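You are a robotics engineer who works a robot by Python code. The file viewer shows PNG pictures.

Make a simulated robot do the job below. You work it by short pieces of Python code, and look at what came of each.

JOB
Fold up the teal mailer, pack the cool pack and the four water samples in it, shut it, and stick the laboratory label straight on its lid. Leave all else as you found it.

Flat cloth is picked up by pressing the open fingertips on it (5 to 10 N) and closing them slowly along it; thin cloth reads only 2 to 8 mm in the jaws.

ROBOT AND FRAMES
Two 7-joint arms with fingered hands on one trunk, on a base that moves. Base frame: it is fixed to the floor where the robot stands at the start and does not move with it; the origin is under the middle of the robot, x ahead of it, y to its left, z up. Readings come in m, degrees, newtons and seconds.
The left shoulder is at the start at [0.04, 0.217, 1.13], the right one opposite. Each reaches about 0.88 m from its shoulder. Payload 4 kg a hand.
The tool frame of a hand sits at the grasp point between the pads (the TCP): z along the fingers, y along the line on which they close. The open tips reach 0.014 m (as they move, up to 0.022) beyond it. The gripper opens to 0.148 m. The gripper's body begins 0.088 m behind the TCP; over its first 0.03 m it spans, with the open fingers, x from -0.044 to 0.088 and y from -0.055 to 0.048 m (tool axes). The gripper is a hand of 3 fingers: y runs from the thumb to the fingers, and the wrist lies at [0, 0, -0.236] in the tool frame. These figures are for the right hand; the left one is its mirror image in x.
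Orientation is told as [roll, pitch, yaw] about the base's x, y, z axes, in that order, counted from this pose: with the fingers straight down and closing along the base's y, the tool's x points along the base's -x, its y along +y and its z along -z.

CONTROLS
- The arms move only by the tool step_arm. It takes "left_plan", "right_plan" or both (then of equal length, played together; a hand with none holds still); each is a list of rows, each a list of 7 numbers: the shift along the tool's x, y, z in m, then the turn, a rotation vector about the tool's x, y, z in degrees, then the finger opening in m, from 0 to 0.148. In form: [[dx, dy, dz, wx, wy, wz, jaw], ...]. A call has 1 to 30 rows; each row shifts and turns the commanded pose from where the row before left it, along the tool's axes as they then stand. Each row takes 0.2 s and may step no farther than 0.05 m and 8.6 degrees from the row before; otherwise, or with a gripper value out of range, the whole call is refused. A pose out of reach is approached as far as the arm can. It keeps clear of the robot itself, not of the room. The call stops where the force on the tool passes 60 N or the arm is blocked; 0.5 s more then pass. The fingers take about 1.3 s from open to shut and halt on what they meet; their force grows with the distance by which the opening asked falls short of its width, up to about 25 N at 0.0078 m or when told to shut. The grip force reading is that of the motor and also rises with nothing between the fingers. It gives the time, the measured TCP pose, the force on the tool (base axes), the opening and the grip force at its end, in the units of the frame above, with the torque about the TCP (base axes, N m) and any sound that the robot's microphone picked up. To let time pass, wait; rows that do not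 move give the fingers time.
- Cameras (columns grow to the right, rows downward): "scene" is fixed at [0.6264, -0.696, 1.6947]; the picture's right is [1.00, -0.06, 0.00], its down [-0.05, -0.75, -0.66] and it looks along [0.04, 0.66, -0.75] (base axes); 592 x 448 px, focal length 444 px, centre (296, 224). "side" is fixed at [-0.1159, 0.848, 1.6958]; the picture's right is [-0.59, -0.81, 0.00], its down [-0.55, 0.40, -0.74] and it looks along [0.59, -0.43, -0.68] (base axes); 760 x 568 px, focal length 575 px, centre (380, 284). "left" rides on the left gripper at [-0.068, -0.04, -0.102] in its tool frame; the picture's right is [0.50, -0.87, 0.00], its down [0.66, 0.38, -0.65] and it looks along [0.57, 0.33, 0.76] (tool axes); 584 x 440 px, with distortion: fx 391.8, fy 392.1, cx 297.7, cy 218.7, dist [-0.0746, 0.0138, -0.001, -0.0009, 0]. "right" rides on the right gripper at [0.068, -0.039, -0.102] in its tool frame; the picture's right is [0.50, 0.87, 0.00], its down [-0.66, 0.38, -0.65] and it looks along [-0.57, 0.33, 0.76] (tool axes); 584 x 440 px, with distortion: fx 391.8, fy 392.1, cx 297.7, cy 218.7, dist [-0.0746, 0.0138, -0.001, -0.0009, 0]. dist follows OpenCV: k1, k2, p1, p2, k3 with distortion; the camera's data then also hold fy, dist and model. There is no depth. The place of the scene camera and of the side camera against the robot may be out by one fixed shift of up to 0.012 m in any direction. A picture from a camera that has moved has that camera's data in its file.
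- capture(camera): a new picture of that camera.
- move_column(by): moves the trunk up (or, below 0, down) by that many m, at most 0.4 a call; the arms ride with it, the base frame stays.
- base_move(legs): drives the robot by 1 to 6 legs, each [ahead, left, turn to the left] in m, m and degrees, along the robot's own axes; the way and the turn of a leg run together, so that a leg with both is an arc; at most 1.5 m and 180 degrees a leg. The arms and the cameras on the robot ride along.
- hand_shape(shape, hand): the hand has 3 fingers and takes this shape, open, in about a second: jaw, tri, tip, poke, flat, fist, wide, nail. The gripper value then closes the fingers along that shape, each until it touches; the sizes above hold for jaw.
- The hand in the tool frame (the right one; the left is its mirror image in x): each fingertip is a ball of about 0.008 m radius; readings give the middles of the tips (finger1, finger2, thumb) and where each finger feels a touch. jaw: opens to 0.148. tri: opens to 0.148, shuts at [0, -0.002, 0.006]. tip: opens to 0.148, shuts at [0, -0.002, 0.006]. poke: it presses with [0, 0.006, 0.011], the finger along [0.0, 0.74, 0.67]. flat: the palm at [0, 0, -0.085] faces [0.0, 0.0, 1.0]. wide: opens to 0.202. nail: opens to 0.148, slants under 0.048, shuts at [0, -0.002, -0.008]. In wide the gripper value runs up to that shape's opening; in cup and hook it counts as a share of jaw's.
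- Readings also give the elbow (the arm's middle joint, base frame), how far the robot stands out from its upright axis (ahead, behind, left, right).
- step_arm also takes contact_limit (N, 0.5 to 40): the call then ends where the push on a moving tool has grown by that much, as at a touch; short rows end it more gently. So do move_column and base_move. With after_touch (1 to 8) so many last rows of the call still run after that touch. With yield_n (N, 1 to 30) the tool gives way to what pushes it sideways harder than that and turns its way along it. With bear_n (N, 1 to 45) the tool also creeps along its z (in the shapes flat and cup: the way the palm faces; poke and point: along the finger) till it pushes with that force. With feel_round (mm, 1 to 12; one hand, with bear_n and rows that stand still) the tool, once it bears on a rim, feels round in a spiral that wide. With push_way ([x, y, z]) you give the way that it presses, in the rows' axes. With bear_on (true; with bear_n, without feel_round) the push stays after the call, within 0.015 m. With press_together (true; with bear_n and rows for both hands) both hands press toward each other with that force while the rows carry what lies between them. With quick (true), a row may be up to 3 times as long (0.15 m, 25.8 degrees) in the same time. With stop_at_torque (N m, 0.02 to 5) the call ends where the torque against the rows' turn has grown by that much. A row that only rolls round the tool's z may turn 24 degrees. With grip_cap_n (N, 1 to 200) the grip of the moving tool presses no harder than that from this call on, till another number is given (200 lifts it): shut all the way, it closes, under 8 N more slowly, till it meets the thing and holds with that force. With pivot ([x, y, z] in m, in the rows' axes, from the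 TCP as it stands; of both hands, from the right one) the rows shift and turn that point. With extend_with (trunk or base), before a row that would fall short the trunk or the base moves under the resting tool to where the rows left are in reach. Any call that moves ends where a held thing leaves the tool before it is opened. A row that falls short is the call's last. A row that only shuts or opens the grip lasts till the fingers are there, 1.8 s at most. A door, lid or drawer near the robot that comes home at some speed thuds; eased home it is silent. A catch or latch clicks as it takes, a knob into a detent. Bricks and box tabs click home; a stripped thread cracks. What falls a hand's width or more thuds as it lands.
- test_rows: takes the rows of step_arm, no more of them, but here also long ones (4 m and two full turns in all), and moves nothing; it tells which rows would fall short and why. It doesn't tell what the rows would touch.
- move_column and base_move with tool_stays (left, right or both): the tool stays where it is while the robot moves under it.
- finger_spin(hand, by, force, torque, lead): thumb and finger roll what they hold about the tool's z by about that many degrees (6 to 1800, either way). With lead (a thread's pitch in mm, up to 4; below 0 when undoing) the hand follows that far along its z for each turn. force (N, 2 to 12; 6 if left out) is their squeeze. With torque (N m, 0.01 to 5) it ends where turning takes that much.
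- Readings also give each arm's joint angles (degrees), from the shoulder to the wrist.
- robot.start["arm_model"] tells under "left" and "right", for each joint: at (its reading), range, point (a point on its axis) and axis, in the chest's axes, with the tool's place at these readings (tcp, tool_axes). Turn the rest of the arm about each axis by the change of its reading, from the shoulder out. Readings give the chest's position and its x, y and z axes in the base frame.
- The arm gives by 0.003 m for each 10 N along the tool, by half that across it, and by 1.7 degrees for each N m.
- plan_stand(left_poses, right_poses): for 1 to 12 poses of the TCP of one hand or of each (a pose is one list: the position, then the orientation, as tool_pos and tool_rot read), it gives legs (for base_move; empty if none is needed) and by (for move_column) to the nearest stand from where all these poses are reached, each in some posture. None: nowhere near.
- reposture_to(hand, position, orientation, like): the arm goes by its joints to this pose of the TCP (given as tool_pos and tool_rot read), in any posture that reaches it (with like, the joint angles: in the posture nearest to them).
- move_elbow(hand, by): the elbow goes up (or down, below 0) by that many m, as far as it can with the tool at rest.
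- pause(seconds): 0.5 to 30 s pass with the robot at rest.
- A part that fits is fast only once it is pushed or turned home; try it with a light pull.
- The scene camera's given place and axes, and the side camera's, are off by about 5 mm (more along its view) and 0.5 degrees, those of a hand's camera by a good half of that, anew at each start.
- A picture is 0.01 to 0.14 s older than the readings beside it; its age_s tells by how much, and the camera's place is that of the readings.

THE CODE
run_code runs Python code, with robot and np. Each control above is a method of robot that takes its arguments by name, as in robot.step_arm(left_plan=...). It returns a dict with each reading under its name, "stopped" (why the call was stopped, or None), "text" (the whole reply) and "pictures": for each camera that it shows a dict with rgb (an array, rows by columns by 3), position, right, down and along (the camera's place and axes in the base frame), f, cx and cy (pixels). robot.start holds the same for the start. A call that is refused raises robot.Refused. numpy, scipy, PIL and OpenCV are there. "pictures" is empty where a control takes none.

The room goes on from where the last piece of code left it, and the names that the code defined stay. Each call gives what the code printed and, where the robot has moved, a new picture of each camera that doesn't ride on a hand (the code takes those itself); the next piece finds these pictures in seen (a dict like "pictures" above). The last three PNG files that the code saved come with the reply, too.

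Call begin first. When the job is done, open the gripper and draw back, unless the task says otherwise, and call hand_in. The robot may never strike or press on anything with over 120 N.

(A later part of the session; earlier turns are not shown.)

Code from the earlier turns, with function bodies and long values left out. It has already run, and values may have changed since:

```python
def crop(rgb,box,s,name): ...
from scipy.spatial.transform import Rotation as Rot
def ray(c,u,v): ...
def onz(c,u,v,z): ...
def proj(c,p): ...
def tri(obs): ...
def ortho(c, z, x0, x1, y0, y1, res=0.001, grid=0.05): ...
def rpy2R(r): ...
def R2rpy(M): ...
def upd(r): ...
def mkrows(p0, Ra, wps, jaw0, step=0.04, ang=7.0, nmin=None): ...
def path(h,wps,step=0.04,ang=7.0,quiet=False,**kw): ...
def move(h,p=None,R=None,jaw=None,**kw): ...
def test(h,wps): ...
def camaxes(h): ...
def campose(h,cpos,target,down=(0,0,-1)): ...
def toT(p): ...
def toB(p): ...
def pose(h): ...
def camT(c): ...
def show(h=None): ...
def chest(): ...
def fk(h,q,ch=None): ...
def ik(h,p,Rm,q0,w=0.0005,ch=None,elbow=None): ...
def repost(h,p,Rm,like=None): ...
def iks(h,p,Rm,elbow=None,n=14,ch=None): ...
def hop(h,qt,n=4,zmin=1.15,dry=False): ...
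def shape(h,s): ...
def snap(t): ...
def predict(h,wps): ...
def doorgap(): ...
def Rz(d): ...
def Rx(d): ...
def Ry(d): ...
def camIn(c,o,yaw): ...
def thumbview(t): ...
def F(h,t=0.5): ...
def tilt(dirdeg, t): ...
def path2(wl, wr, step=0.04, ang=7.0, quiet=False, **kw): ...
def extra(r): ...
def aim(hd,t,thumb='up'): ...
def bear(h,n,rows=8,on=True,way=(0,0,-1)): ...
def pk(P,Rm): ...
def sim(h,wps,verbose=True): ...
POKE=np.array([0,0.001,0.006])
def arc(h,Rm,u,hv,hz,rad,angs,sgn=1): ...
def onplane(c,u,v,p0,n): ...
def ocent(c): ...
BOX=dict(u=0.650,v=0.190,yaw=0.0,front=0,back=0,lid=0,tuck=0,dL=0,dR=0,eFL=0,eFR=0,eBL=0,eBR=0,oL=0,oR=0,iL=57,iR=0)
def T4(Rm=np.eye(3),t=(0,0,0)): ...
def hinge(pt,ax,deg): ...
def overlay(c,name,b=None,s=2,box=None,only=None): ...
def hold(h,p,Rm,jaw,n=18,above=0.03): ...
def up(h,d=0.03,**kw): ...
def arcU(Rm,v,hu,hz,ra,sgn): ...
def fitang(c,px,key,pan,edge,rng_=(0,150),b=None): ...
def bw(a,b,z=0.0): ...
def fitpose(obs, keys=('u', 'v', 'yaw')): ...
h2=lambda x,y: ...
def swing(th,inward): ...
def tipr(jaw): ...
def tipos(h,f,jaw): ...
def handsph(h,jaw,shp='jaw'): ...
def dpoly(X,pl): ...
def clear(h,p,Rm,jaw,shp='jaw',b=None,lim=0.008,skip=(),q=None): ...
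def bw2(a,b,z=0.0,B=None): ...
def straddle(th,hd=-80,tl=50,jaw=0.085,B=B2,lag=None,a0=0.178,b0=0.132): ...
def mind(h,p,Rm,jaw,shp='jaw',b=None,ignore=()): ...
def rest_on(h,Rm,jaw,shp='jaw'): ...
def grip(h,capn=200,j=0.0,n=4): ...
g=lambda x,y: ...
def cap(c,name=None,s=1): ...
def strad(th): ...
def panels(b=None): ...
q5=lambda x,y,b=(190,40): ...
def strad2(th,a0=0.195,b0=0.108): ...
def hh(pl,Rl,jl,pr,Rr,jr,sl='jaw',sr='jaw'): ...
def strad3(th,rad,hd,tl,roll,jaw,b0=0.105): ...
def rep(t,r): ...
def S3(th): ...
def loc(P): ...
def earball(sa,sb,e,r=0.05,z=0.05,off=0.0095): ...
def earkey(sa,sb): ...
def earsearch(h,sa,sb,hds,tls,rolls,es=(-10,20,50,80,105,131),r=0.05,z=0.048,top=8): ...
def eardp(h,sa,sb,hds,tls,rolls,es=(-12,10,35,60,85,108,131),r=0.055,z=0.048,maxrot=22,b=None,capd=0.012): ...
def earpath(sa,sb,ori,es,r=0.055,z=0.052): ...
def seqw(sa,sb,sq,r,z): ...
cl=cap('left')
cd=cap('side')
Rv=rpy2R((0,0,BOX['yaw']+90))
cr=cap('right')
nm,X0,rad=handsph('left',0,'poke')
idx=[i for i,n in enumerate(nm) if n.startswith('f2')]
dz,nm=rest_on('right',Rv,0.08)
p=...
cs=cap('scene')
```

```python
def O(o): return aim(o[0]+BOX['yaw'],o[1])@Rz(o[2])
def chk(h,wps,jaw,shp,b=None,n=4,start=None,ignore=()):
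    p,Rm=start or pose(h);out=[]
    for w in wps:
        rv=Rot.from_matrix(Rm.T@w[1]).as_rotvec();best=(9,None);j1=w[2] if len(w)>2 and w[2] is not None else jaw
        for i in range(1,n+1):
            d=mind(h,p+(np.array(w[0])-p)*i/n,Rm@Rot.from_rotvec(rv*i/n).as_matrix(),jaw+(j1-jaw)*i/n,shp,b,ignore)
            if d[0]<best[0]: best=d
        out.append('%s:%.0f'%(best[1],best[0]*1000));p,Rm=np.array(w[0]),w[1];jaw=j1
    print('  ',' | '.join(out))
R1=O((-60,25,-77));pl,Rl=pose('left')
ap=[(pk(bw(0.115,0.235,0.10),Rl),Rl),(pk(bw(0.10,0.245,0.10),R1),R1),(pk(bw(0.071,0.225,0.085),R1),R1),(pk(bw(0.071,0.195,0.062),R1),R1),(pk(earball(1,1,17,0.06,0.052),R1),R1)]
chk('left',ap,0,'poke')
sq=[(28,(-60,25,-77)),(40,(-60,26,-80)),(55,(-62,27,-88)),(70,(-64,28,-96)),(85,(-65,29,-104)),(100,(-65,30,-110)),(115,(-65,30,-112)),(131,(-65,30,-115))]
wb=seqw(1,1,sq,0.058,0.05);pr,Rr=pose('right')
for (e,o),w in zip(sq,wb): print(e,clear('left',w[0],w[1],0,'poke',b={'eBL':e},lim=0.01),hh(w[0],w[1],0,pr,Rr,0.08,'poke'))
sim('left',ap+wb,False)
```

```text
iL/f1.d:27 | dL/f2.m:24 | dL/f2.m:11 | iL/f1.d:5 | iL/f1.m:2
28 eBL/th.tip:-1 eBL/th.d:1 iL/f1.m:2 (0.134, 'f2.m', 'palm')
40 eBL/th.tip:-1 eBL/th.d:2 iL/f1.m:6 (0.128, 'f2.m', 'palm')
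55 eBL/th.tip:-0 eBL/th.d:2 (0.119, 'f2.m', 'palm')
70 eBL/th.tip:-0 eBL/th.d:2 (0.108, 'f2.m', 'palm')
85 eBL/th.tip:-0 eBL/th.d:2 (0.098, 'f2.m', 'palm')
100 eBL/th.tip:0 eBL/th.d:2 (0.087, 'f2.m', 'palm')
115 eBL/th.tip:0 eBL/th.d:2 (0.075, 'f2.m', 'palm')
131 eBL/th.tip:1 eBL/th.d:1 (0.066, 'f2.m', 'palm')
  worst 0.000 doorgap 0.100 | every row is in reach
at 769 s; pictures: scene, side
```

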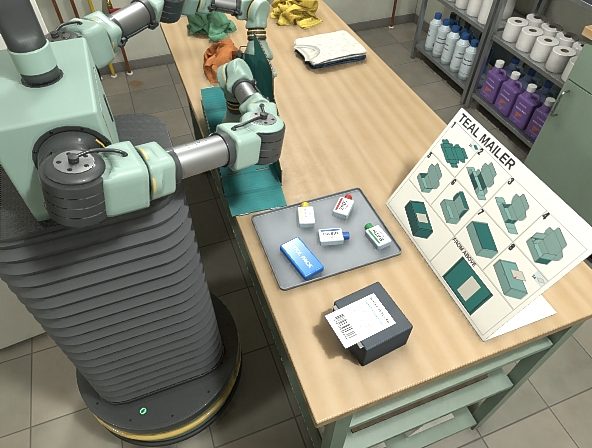

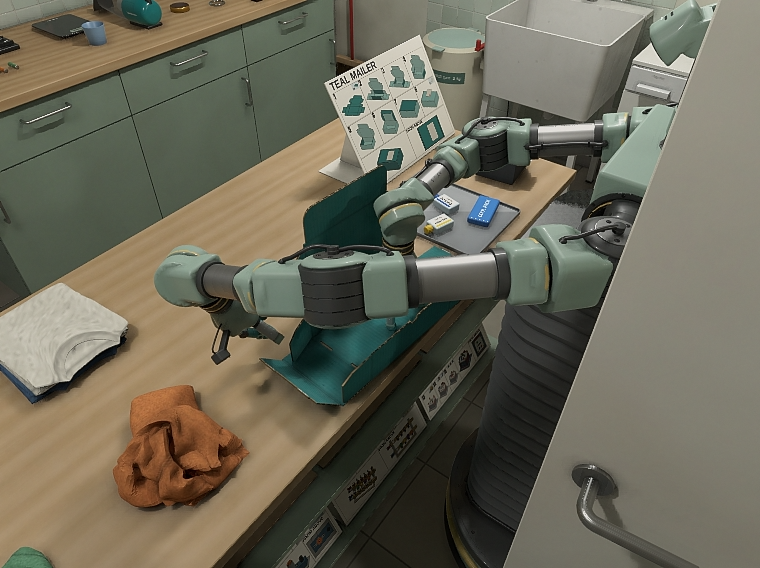

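```python
path('left',ap[:3],step=0.02,quiet=True);r=path('left',ap[3:],step=0.005,contact_limit=3);rep(17,r)
cl=cap('left');overlay(cl,'c.png',s=1.5)
if not r['stopped']:
  for (e,o),w in list(zip(sq,wb))[:4]:
    r=path('left',[w],step=0.005,ang=5,quiet=True);rep(e,r)
    if r['stopped'] or np.linalg.norm(r['left_contact_force'])>6: break
cl=cap('left');overlay(cl,'a.png',b={'eBL':e},s=1.5);cs=cap('scene');overlay(cs,'b.png',b={'eBL':e},s=5,box=(180,10,320,150))
```

```text
L p [0.7035 0.3605 0.9011] r [-6.  24.4 99.8] F [ 0.6 -0.1  0.1] w 0.0 g 0.0 el [0.4  0.51 1.19] q [  92   70 -107   89  -87   69    2]
17 None [ 0.6 -0.1  0.1] [ 0.9 -2.4 29.4] None [[0.0447, 0.0221, 0.0147], [-0.0435, 0.023, 0.0151], [0.0004, -0.053, 0.0143]]
28 None [ 0.6  0.8 -0.1] [ 1.3 -2.3 29.3] None [[0.0444, 0.0221, 0.0155], [-0.0439, 0.0234, 0.015], [-0.0001, -0.0539, 0.0142]]
40 None [0.7 0.5 0.2] [ 2.2 -3.8 29.2] [None, None, [0.0022, 0.006, 0.0057]] [[0.0441, 0.0222, 0.0151], [-0.0435, 0.0221, 0.0142], [0.0011, -0.0521, 0.0132]]
55 None [-0.4  0.3  0.2] [ 1.5 -2.6 29.4] [None, None, [0.0023, 0.0056, 0.0065]] [[0.0439, 0.0221, 0.0151], [-0.0442, 0.0221, 0.015], [0.0, -0.0523, 0.0137]]
70 None [ 0.8  0.3 -0.1] [ 1.1 -2.7 30.4] [None, None, [0.003, 0.0055, 0.0074]] [[0.0437, 0.0235, 0.0148], [-0.0434, 0.0223, 0.0143], [0.0001, -0.0525, 0.0132]]
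at 780 s; pictures: scene, side, c.png, a.png, b.png
```

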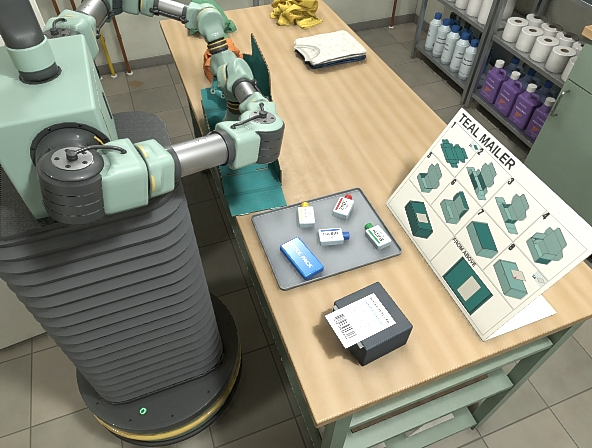

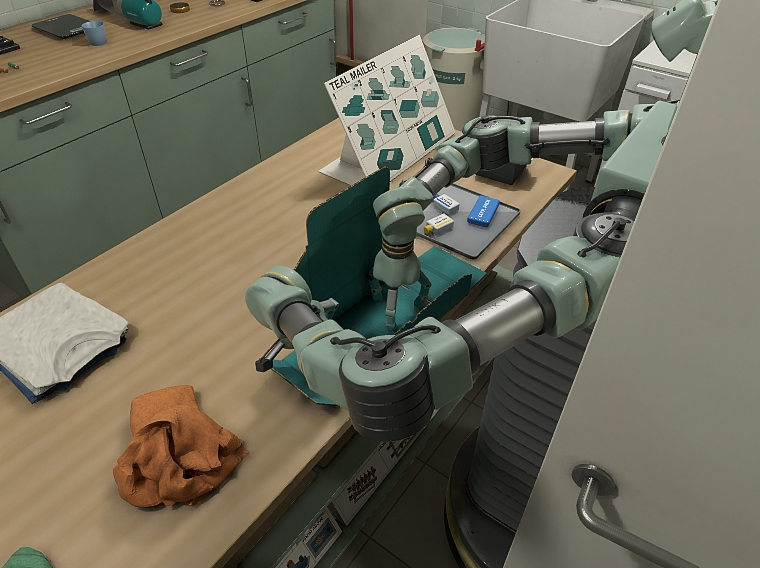

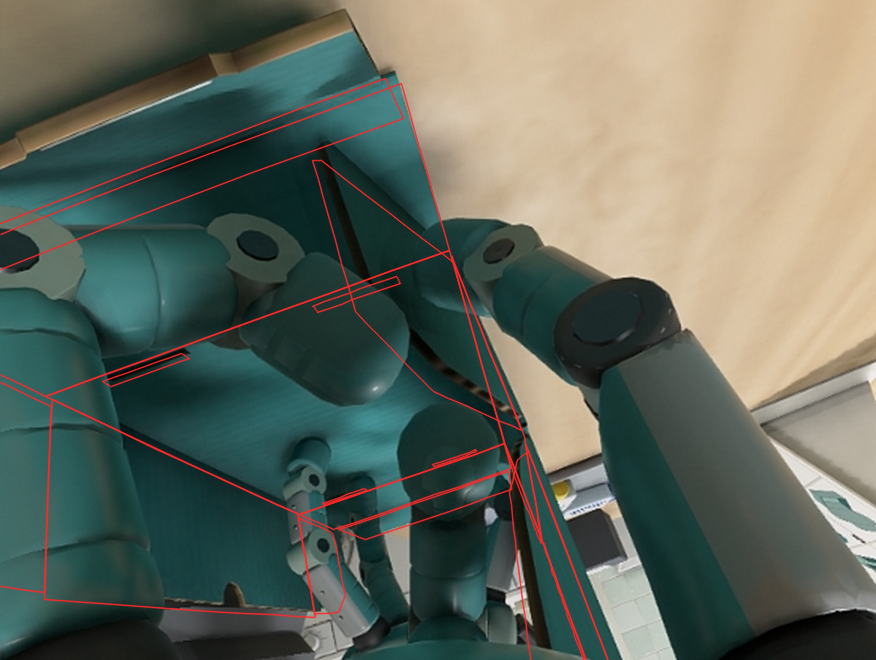

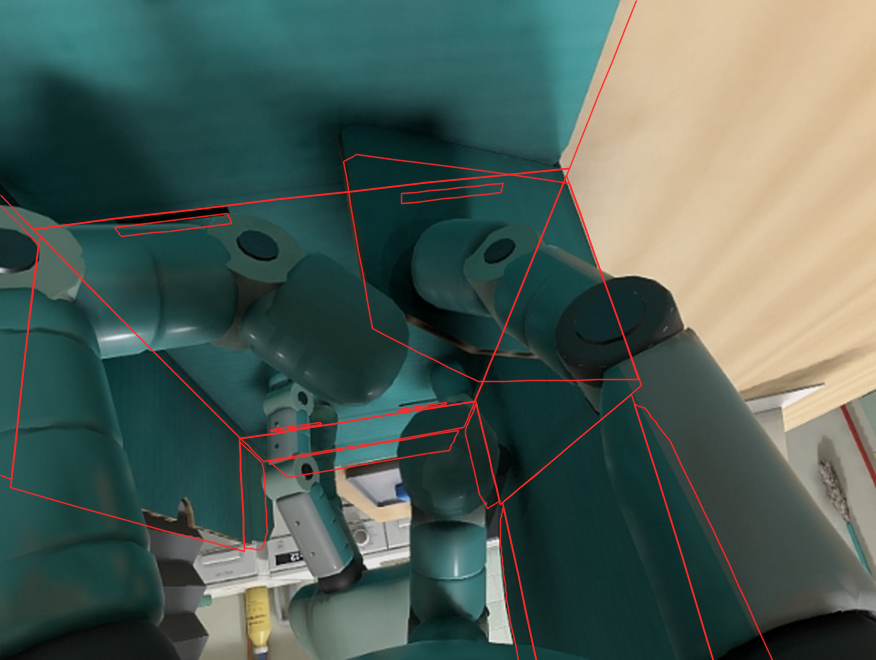

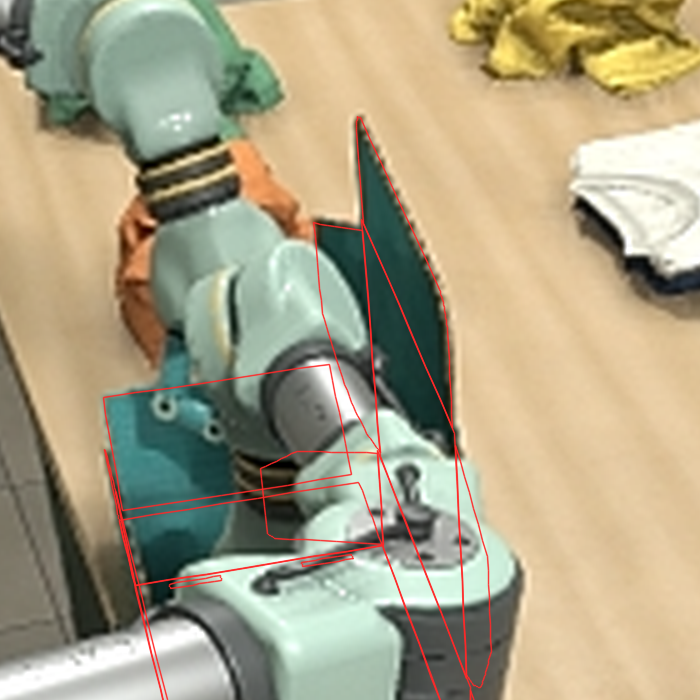

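```python
for (e,o),w in list(zip(sq,wb))[4:]:
    r=path('left',[w],step=0.006,ang=5,quiet=True);rep(e,r)
    if r['stopped'] or np.linalg.norm(r['left_contact_force'])>6: break
cl1=cap('left');overlay(cl1,'a.png',b={'eBL':e},s=1.5);cr1=cap('right')
path('left',[wb[6],wb[5],wb[4],wb[3]],step=0.01,quiet=True)
cl=cap('left');overlay(cl,'b.png',b={'eBL':90},s=1.5);cr=cap('right');overlay(cr,'c.png',b={'eBL':90},s=1.5)
```

```text
85 None [0.1 1.6 0.3] [ 1.  -2.6 29.5] [None, None, [0.0046, 0.0048, 0.0115]] [[0.0435, 0.0223, 0.0152], [-0.0441, 0.0221, 0.0154], None]
100 None [0.8 0.8 0. ] [ 0.7 -2.8 29.2] [None, None, [0.0047, 0.0002, 0.0163]] [[0.0431, 0.0231, 0.0147], [-0.0442, 0.0228, 0.015], [-0.0006, -0.0525, 0.014]]
115 None [-0.1  0.8  0. ] [-0.  -3.6 29.6] [None, None, [0.0053, 0.0021, 0.0152]] [[0.0424, 0.0226, 0.0155], [-0.044, 0.0244, 0.0146], [0.0008, -0.0529, 0.0152]]
131 None [-0.4 -0.3 -0.5] [ 0.9 -3.3 30.9] [None, None, [0.0045, 0.0011, 0.0166]] [[0.044, 0.0229, 0.0157], [-0.0442, 0.0221, 0.0148], [-0.0011, -0.052, 0.0146]]
at 787 s; pictures: scene, side, a.png, b.png, c.png
```

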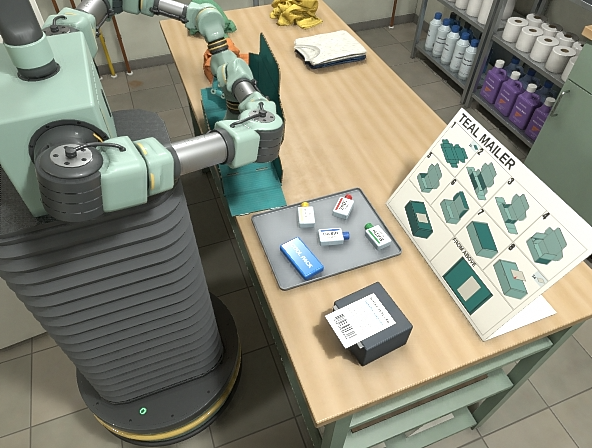

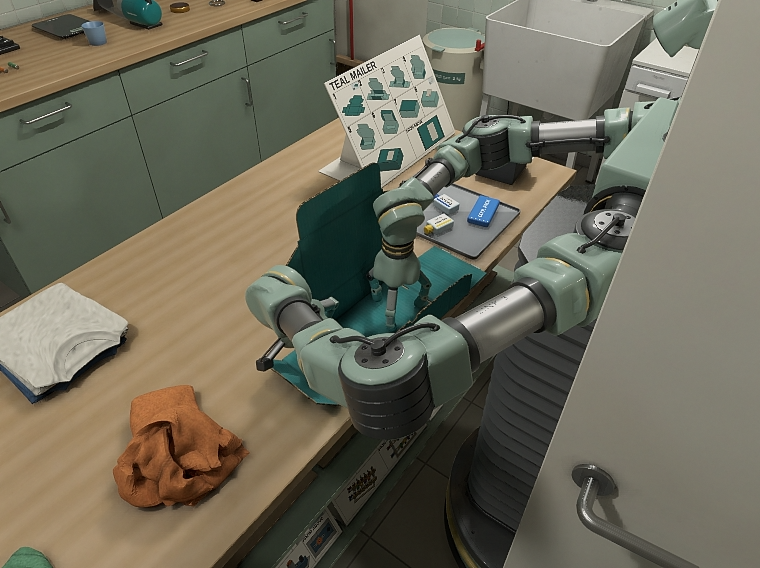

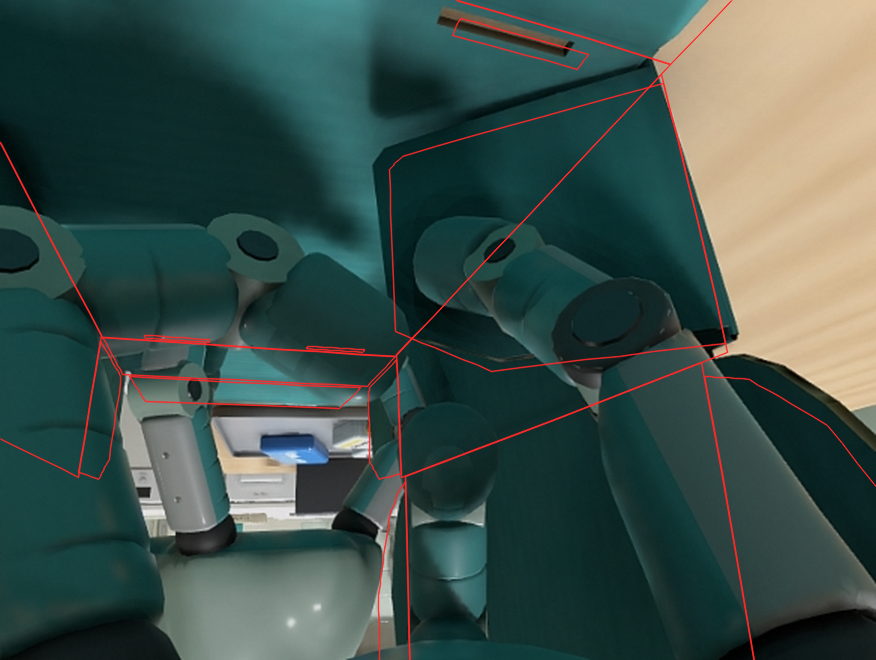

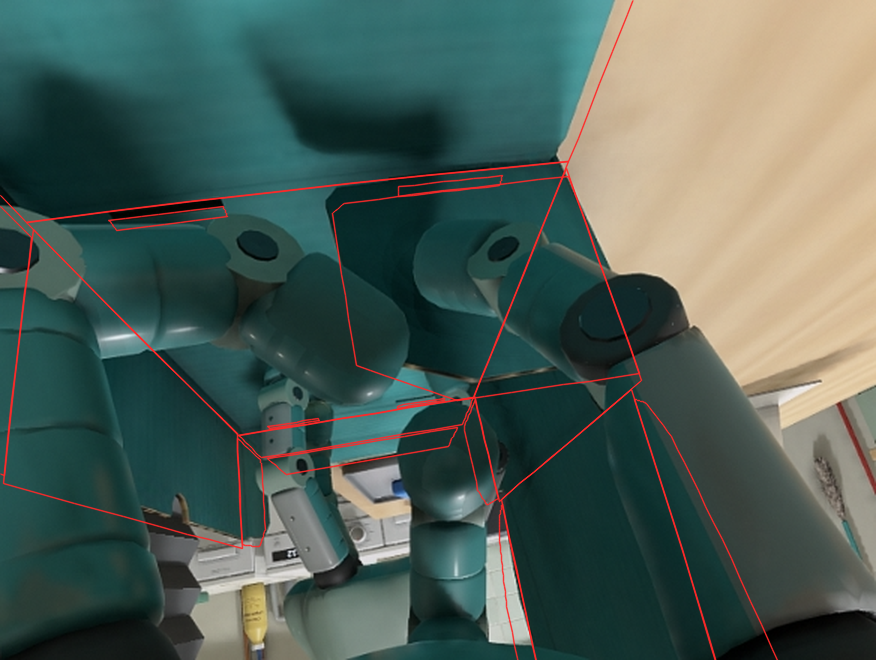

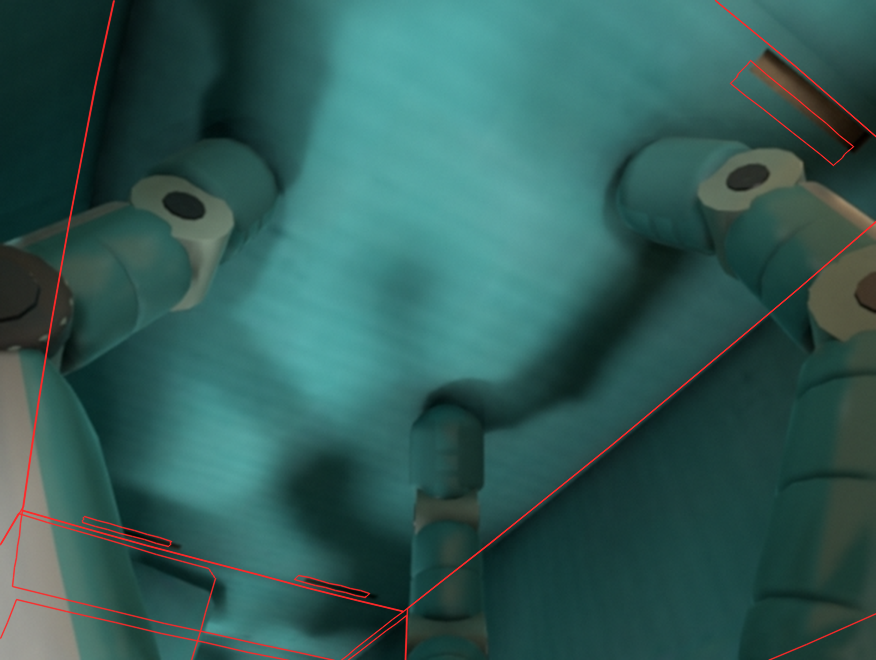

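```python
w138=seqw(1,1,[(138,(-65,30,-118))],0.058,0.05)[0]
print(clear('left',w138[0],w138[1],0,'poke',b={'eBL':138},lim=0.01))
r=path('left',[wb[4],wb[5],wb[6],wb[7],w138],step=0.008,quiet=True);rep(138,r)
path('left',[wb[7],wb[6],wb[5],wb[4],wb[3]],step=0.01,quiet=True)
w=(wb[3][0]+[-0.005,0.025,0.05],wb[3][1]);chk('left',[w],0,'poke',b={'eBL':92});path('left',[w],step=0.015)
cl=cap('left');overlay(cl,'b.png',b={'eBL':90},s=2);cs=cap('scene');overlay(cs,'a.png',b={'eBL':90},s=5,box=(180,10,320,150));print(doorgap())
```

```text
eBL/th.tip:1 eBL/th.d:1 eBL/th.m:10
138 None [0.5 0.7 0.1] [ 1.  -3.4 31. ] [None, None, [0.0049, 0.0005, 0.0145]] [[0.043, 0.0235, 0.0152], [-0.0435, 0.0231, 0.0156], [-0.0006, -0.0514, 0.0141]]
   dL/palm:24
L p [0.6508 0.3596 0.9498] r [  2.9  28.  116.5] F [ 0.2  0.  -0.4] w 0.0 g 0.0 el [0.34 0.53 1.2 ] q [ 90  79 -99  99 -89  75  18]
0.09
at 792 s; pictures: scene, side, b.png, a.png
```

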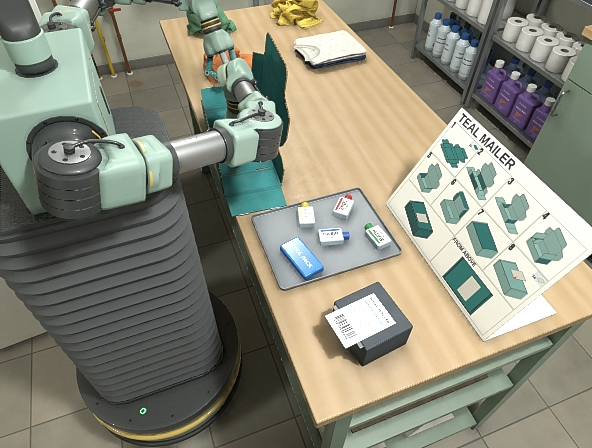

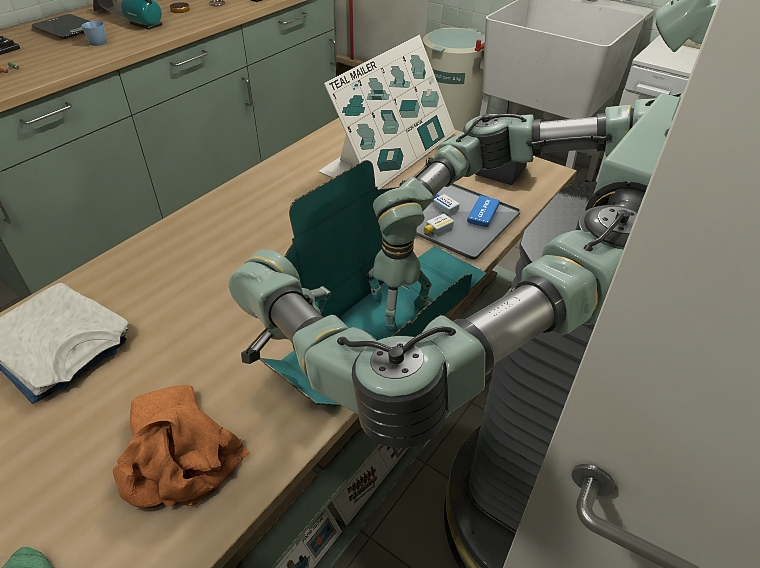

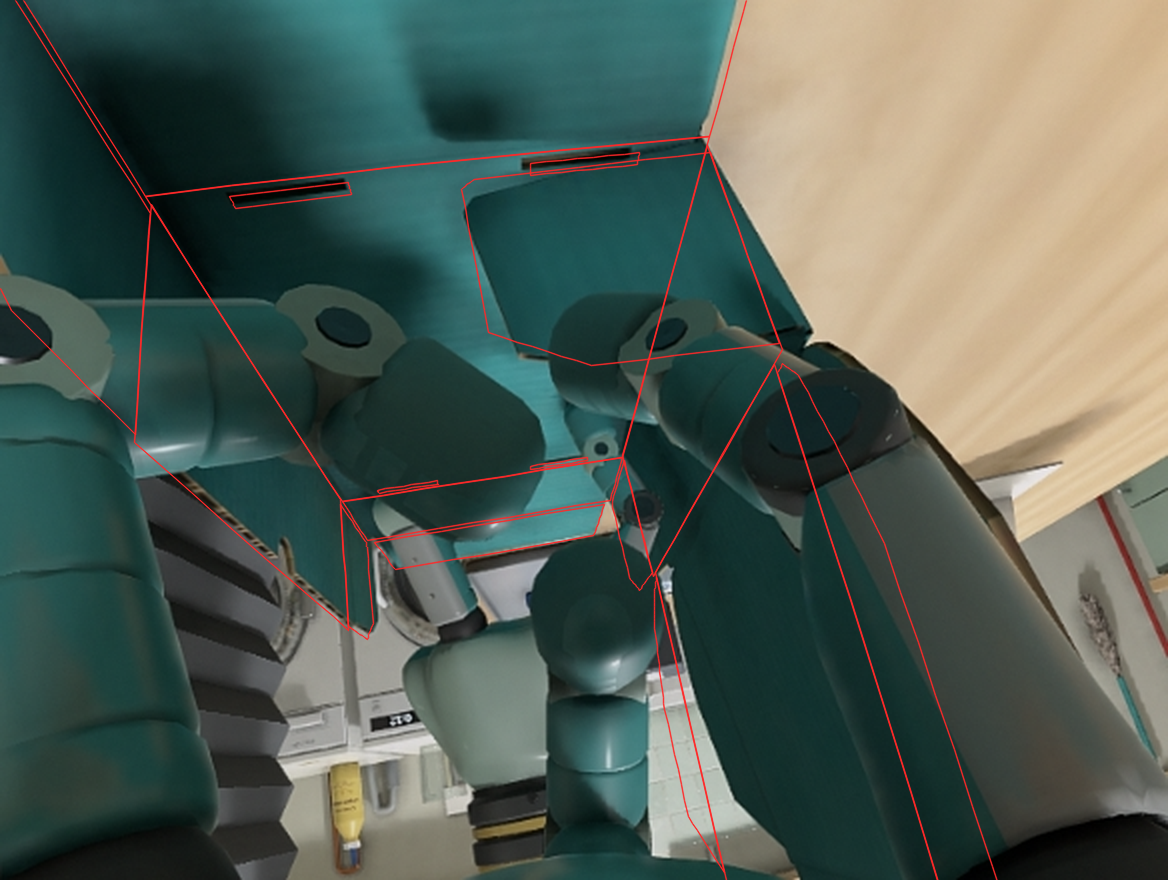

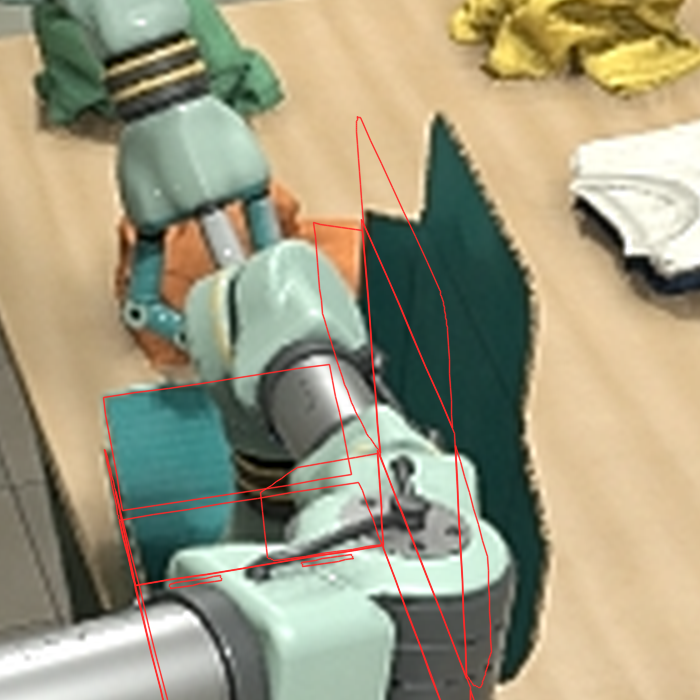

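```python
obs=[(cl,(522/2,164/2),(0.026,0.1165)),(cl,(632/2,153/2),(0.0585,0.1165)),(cl,(235/2,197/2),(-0.0585,0.1165)),(cl,(346/2,184/2),(-0.026,0.1165)),(cl,(466/2,213/2),('eBL',2)),(cl,(520/2,357/2),('eBL',3)),(cl,(808/2,332/2),('eBL',5))]
BOX.update(eBL=90)
f=fitpose(obs,('u','v','yaw','back','eBL'))
show();r=upd(robot.pause(seconds=8));print(r['right_touch'])
cs2=cap('scene');crop(np.hstack([cs['rgb'][10:150,220:320],cs2['rgb'][10:150,220:320]]),(0,0,200,140),5,'a.png')
print(fitang(cs,[(180+437/5,10+114/5)],'back','tuck',(4,5),(60,110)))
```

```text
{'u': np.float64(0.6135), 'v': np.float64(0.1866), 'yaw': np.float64(-5.4633), 'back': np.float64(81.774), 'eBL': np.float64(90.8828)} res [ 2.6  0.3  1.9  0.2 -3.8  1.4 -0.5  0.7  0.6 -0.1 -0.5  0.1  0.5 -0. ]
L p [0.6508 0.3596 0.9498] r [  2.9  28.  116.5] F [ 0.2  0.  -0.4] w 0.0 g 0.0 el [0.34 0.53 1.2 ] q [ 90  79 -99  99 -89  75  18]
R p [0.6103 0.1369 0.8581] r [ 0.5  0.1 84.4] F [ 0.8 -3.2 32.8] w 0.0803 g 0.0 el [ 0.58 -0.14  1.12] q [  76  -14  -94   75 -135  104   63]
[[0.0425, 0.0225, 0.0145], [-0.0429, 0.023, 0.0149], [0.0001, -0.0521, 0.0142]]
(80.5, 0.15124719814822837)
at 800 s; pictures: scene, side, a.png
```

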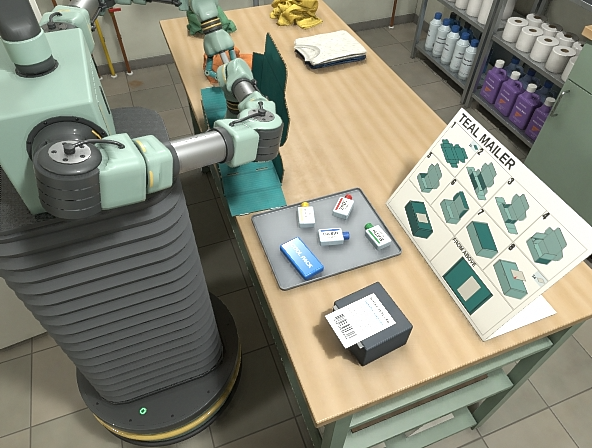

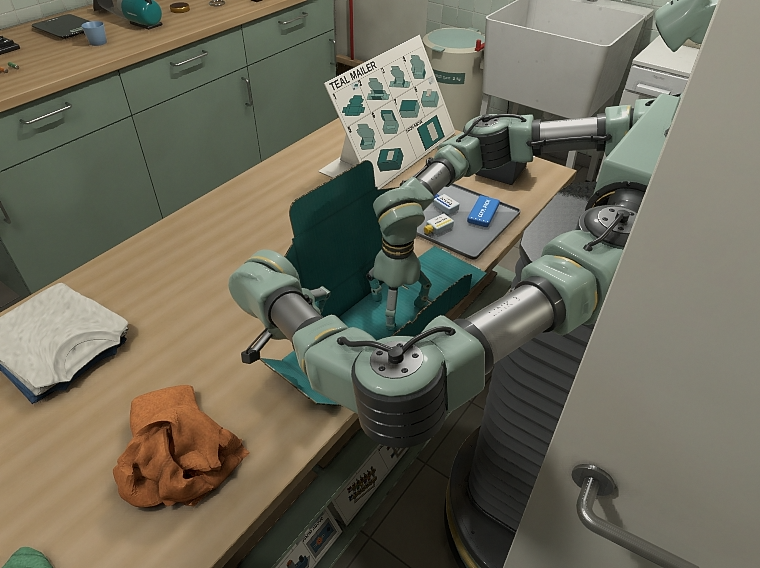

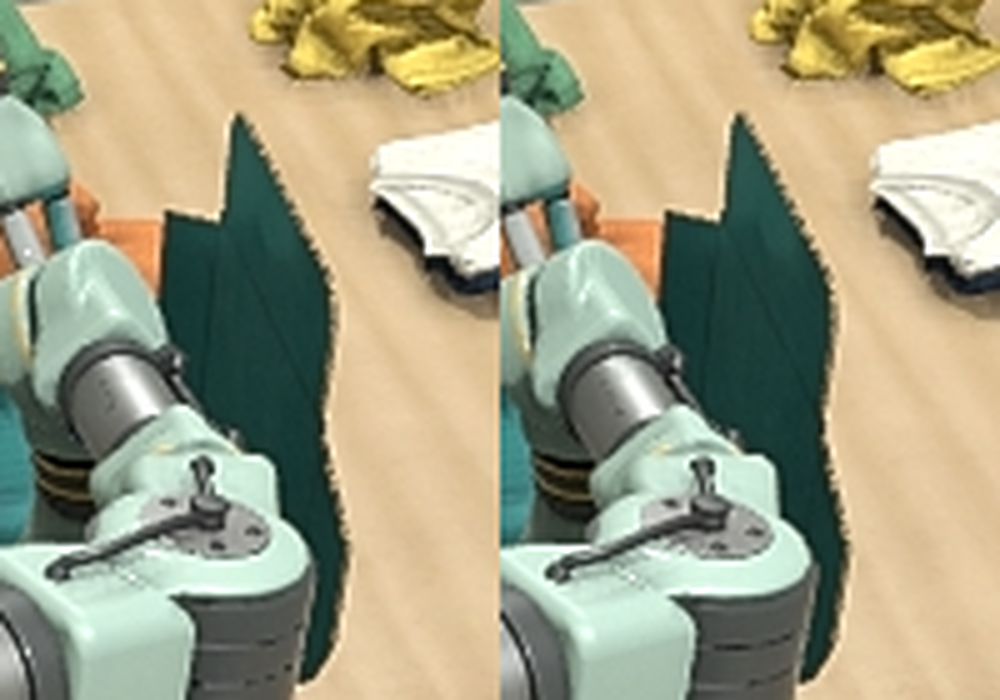

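```python
BOX.update(u=0.6133,v=0.186,yaw=-5.8,back=82,eBL=91,lid=0)
def eardp2(h,sa,sb,ors,es,r=0.055,z=0.048,maxrot=22,b=None,capd=0.012,gapmin=0.098,wrot=0.05):
    k=earkey(sa,sb);nm,X0,rad=handsph(h,0,'poke');nm=np.array(nm)
    Rs=np.array([O(o) for o in ors]);C=[];W=[];G=[]
    for e in es:
        P_={n:p for n,p in panels({**(b or {}),k:max(e,BOX[k])}).items() if not n.startswith('slot')}
        ball=earball(sa,sb,e,r,z);X=ball+np.einsum('oij,nj->oni',Rs,X0-POKE);best=np.full(len(ors),9.);who=np.array(['']*len(ors),dtype=object)
        for n,pl in P_.items():
            d=dpoly(X.reshape(-1,3),pl).reshape(len(ors),-1)-rad-0.0015
            if n==k: d[:,nm=='th.tip']=9;d[:,nm=='th.d']+=0.01
            dm=d.min(1);ii=d.argmin(1)
            for o in np.where(dm<best)[0]: best[o]=dm[o];who[o]='%s/%s'%(n,nm[ii[o]])
        wr=ball-0.242*Rs[:,:,2];G.append(0.09+0.42*(wr[:,0]-0.613)-0.23*(wr[:,1]-0.464) if h=='left' else np.full(len(ors),9.))
        C.append(best);W.append(who)
    q=Rot.from_matrix(Rs).as_quat();ang=2*np.degrees(np.arccos(np.clip(np.abs(q@q.T),0,1)))
    cost=lambda c,g:(np.maximum(capd-c,0)*1000)**2+(np.maximum(gapmin-g,0)*1000)**2
    V=cost(C[0],G[0]);BP=[]
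    for c,g in zip(C[1:],G[1:]):
        M=V[:,None]+np.where(ang<=maxrot,wrot*ang**2,1e9);BP.append(M.argmin(0));V=M.min(0)+cost(c,g)
    o=V.argmin();seq=[o]
    for bp in BP[::-1]: seq.append(bp[seq[-1]])
    seq=seq[::-1];print('cost %.0f'%V[o])
    for e,o,c,w,g in zip(es,seq,C,W,G): print('  ',e,ors[o],'%.0f'%(c[o]*1000),w[o],'gap %.3f'%g[o],'yaw %.0f'%R2rpy(Rs[o])[2])
    return [(e,ors[o]) for e,o in zip(es,seq)]
ors=[(hd,tl,ro) for hd in range(-190,-99,15) for tl in (10,17,24) for ro in range(-180,180,15)]
sq=eardp2('left',-1,1,ors,(-12,5,25,45,65,85,110,137),r=0.056,z=0.05,maxrot=24)
wf=seqw(-1,1,sq,0.056,0.05)
```

```text
cost 54
   -12 (-145, 24, 90) 8 eFL/f2.d gap 0.103 yaw -151
   5 (-145, 17, 90) 9 eFL/th.d gap 0.102 yaw -151
   25 (-130, 17, 105) 11 eFL/th.d gap 0.103 yaw -151
   45 (-115, 17, 120) 12 eFL/f1.d gap 0.104 yaw -152
   65 (-100, 17, 135) 12 eFL/f1.d gap 0.104 yaw -152
   85 (-100, 17, 150) 11 eFL/f1.d gap 0.111 yaw -167
   110 (-115, 17, 150) 11 eBL/f2.d gap 0.125 yaw 178
   137 (-115, 17, 150) 12 eFL/f1.d gap 0.124 yaw 178
at 800 s; pictures: none, as the robot has not moved
```

```python
pl,Rl=pose('left');pr,Rr=pose('right')
R0=wf[0][1];Rmid=Rot.from_matrix([Rl,R0]).mean().as_matrix()
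ap=[(pk(bw(-0.01,0.19,0.125),Rmid),Rmid),(pk(bw(-0.06,0.18,0.12),R0),R0),(wf[0][0]+[-0.004,0,0.06],R0),wf[0]]
chk('left',ap,0,'poke');sim('left',ap+wf)
print([hh(w[0],w[1],0,pr,Rr,0.08,'poke')[0] for w in wf])
```

```text
dL/f2.m:28 | dL/f2.m:35 | eFL/th.tip:37 | eFL/f2.d:8
   q [ 118   55 -145  141 -157   74 -170] el [0.45 0.47 1.29] err 0.132
   q [ 125   59 -145  135 -121   78 -170] el [0.42 0.48 1.31] err 0.089
   q [ 124   60 -145  140 -122   82 -170] el [0.42 0.49 1.3 ] err 0.089
   q [ 113   61 -145  135 -129   75 -170] el [0.43 0.49 1.26] err 0.078
   q [ 113   61 -145  135 -129   75 -170] el [0.43 0.49 1.26] err 0.078
   q [ 113   61 -145  134 -133   75 -170] el [0.43 0.49 1.26] err 0.071
   q [ 114   63 -145  132 -133   70 -170] el [0.42 0.5  1.26] err 0.069
   q [ 114   64 -145  130 -133   64 -170] el [0.41 0.5  1.26] err 0.064
   q [ 114   65 -145  130 -133   59 -170] el [0.41 0.5  1.26] err 0.056
   q [ 112   61 -145  132 -142   57 -170] el [0.43 0.49 1.26] err 0.066
   q [ 110   54 -145  136 -147   59 -170] el [0.47 0.46 1.26] err 0.078
   q [ 111   51 -145  138 -144   60 -170] el [0.48 0.45 1.27] err 0.071
  worst 0.132 doorgap 0.061 | left hand would fall short: row 1 (row 1: joint 7 at its end (1 is at the shoulder); short by 0.001 m and 4.0 degrees; another posture of the arm reaches the last pose; with extend_with the robot looks for a place from which the rows are in reach)
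[0.136, 0.129, 0.125, 0.117, 0.103, 0.092, 0.076, 0.058]
at 800 s; pictures: scene, side
```

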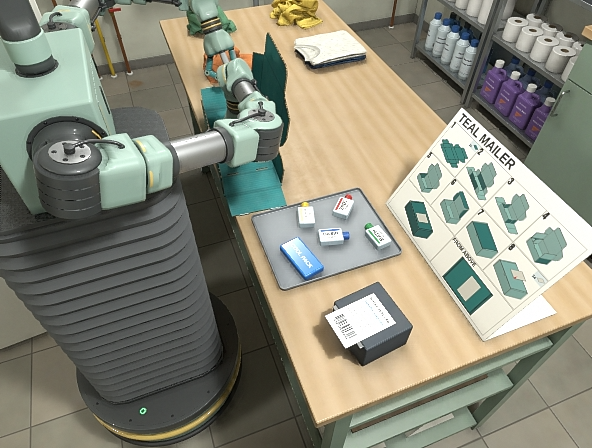

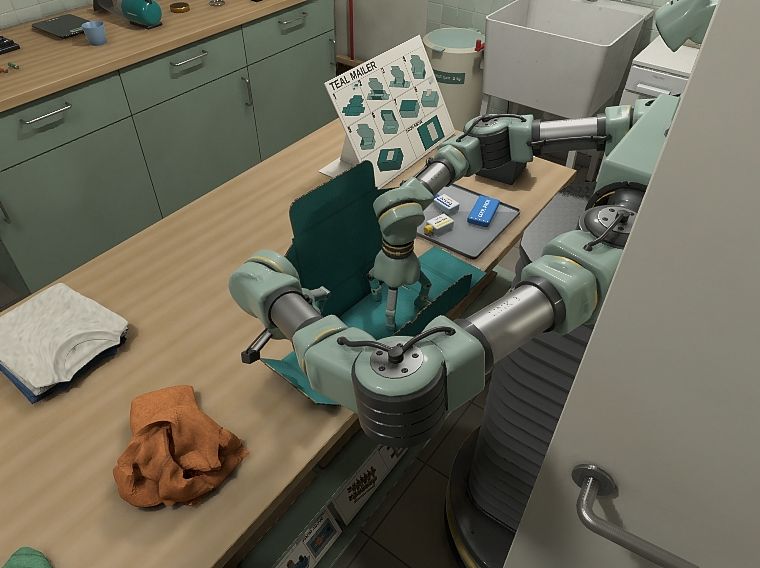

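```python
print(R2rpy(Rl).round(),R2rpy(Rmid).round(),R2rpy(R0).round(),np.degrees(Rot.from_matrix(Rl.T@R0).as_rotvec()).round())
```

```text
[  29.  -45. -105.] [  1. -28. -44.] [0. 0. 0.] [  5. -37. -96.]
at 800 s; pictures: none, as the robot has not moved
```

```python
R0=np.diag([-1.,1,-1]);show()
import types,builtins
used=set()
def names(c):
    s=set(c.co_names)
    for k in c.co_consts:
        if isinstance(k,types.CodeType): s|=names(k)
    return s
G_=globals()
for k,v in list(G_.items()):
    if isinstance(v,types.FunctionType) and v.__globals__ is G_: used|={n for n in names(v.__code__) if n in G_ and not isinstance(G_[n],(types.FunctionType,types.ModuleType))}
print(sorted(used))
pl,Rl=pose('left');pr,Rr=pose('right')
Rs0=wf[0][1];Rmid=Rot.from_matrix([Rl,Rs0]).mean().as_matrix()
ap=[(pk(bw(-0.01,0.19,0.125),Rmid),Rmid),(pk(bw(-0.06,0.18,0.12),Rs0),Rs0),(wf[0][0]+[-0.004,0,0.06],Rs0),wf[0]]
chk('left',ap,0,'poke');sim('left',ap+wf)
print([hh(w[0],w[1],0,pr,Rr,0.08,'poke')[0] for w in wf])
```

```text
L p [0.6509 0.3596 0.9494] r [  3.   27.9 116.5] F [-0.2 -0.4 -0.3] w 0.0 g 0.0 el [0.34 0.53 1.2 ] q [ 90  79 -99  99 -89  75  18]
R p [0.61   0.1369 0.8581] r [ 0.5  0.  84.3] F [-0.5 -3.9 29.2] w 0.08 g 0.1 el [ 0.58 -0.14  1.12] q [  76  -14  -94   75 -135  104   63]
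['AM', 'A_', 'BE', 'BL', 'BOX', 'B_', 'CAMP', 'CAMR', 'FD', 'H_', 'JAW', 'LL', 'OFF', 'POKE', 'R0', 'R00', 'RT', 'Rot', 'ST', 'ZB', 'ZT', '_k1', '_k2', '_r', 'ax', 'hp', 'ims', 'inw', 'p00', 'r_', 'rng', 'robot', 'th_', 'x']
   dL/f2.m:37 | dL/f2.m:35 | eFL/th.tip:37 | eFL/f2.d:8
   q [  99   74 -102  100 -106  100   66] el [0.37 0.52 1.22] err 0.000
   q [  99   70 -106   96 -108  118  104] el [0.4  0.51 1.22] err 0.000
   q [  98   76 -106  106 -109  116  109] el [0.36 0.53 1.21] err 0.000
   q [  89   74 -107  103 -107  104  112] el [0.37 0.52 1.2 ] err 0.000
   q [  89   74 -107  103 -107  104  112] el [0.37 0.52 1.2 ] err 0.000
   q [  90   75 -106  106 -111  101  118] el [0.37 0.52 1.2 ] err 0.000
   q [  89   74 -104  103 -107   97  116] el [0.37 0.52 1.2 ] err 0.000
   q [  87   74 -102  103 -104   92  117] el [0.37 0.52 1.19] err 0.000
   q [  86   74 -101  105 -103   86  120] el [0.37 0.52 1.19] err 0.000
   q [  86   72 -101  106 -103   85  109] el [0.38 0.52 1.19] err 0.000
   q [  88   67 -103  106 -103   88   98] el [0.41 0.5  1.19] err 0.000
   q [  87   67 -102  111 -105   87  104] el [0.41 0.5  1.19] err 0.000
  worst 0.000 doorgap 0.093 | every row is in reach
[0.136, 0.129, 0.125, 0.117, 0.103, 0.092, 0.076, 0.058]
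at 800 s; pictures: scene, side
```

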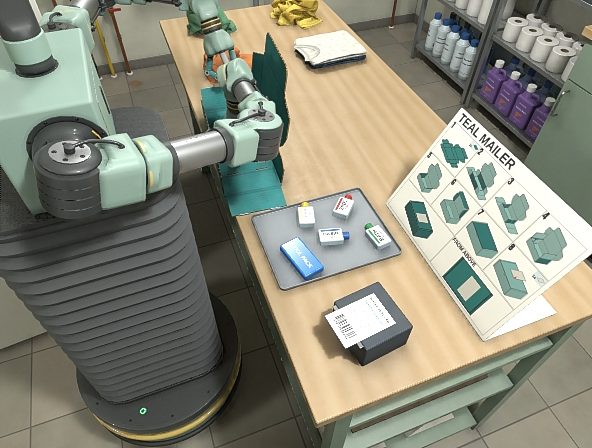

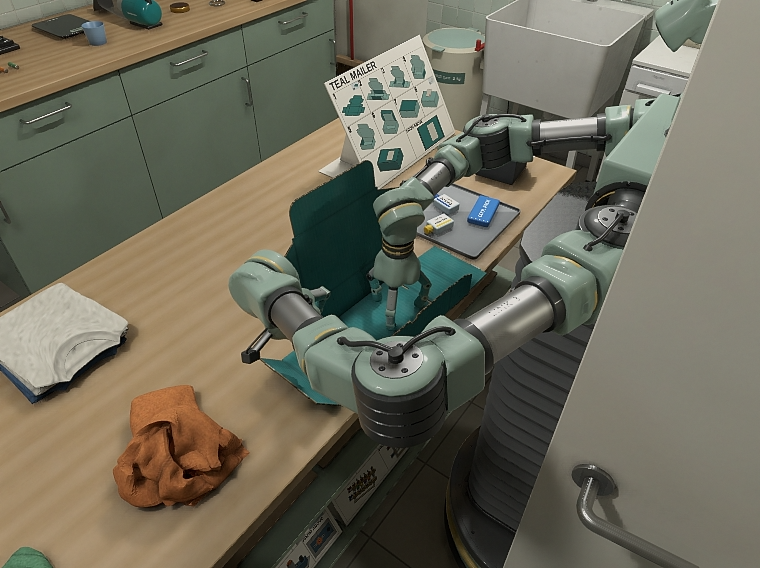

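```python
path('left',ap[:3],step=0.02,quiet=True);print(doorgap());r=path('left',ap[3:],step=0.005,contact_limit=3);rep(-12,r);print(doorgap())
cl=cap('left');overlay(cl,'c.png',s=1.5)
if not r['stopped']:
  for (e,o),w in list(zip(sq,wf))[1:6]:
    r=path('left',[w],step=0.005,ang=5,quiet=True);rep(e,r)
    if r['stopped'] or np.linalg.norm(r['left_contact_force'])>5: break
cl=cap('left');overlay(cl,'a.png',b={'eFL':e},s=1.5);cr=cap('right');overlay(cr,'b.png',b={'eFL':e},s=1.5)
```

```text
0.096
L p [0.5341 0.3708 0.8987] r [  -0.2  -24.1 -150.4] F [ 0.1  0.1 -0.1] w 0.0 g 0.1 el [0.37 0.52 1.19] q [  85   75 -102  103 -109  107  112]
-12 None [ 0.1  0.1 -0.1] [ 0.  -3.5 28.8] None [[0.0439, 0.0223, 0.0148], [-0.0442, 0.0218, 0.0147], None]
0.103
5 None [ 0.2 -0.7 -0.8] [-1.  -2.3 28.9] [None, None, [0.0046, 0.0044, 0.0042]] [[0.0433, 0.0228, 0.0152], [-0.0423, 0.0232, 0.0144], [-0.0003, -0.0516, 0.0138]]
25 None [-1.9 -0.2  0.1] [ 0.3 -2.9 29.3] [None, None, [0.0039, 0.0039, 0.0062]] [[0.0428, 0.0234, 0.015], [-0.0434, 0.0236, 0.0144], [0.0004, -0.0516, 0.0132]]
45 None [-8.3  7.4  3.3] [ 1.1 -3.8 32.1] [None, None, [0.0036, -0.0033, 0.0145]] [[0.0431, 0.0251, 0.0152], [-0.0437, 0.0227, 0.0152], [-0.0014, -0.0533, 0.0136]]
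at 812 s; pictures: scene, side, c.png, a.png, b.png
```

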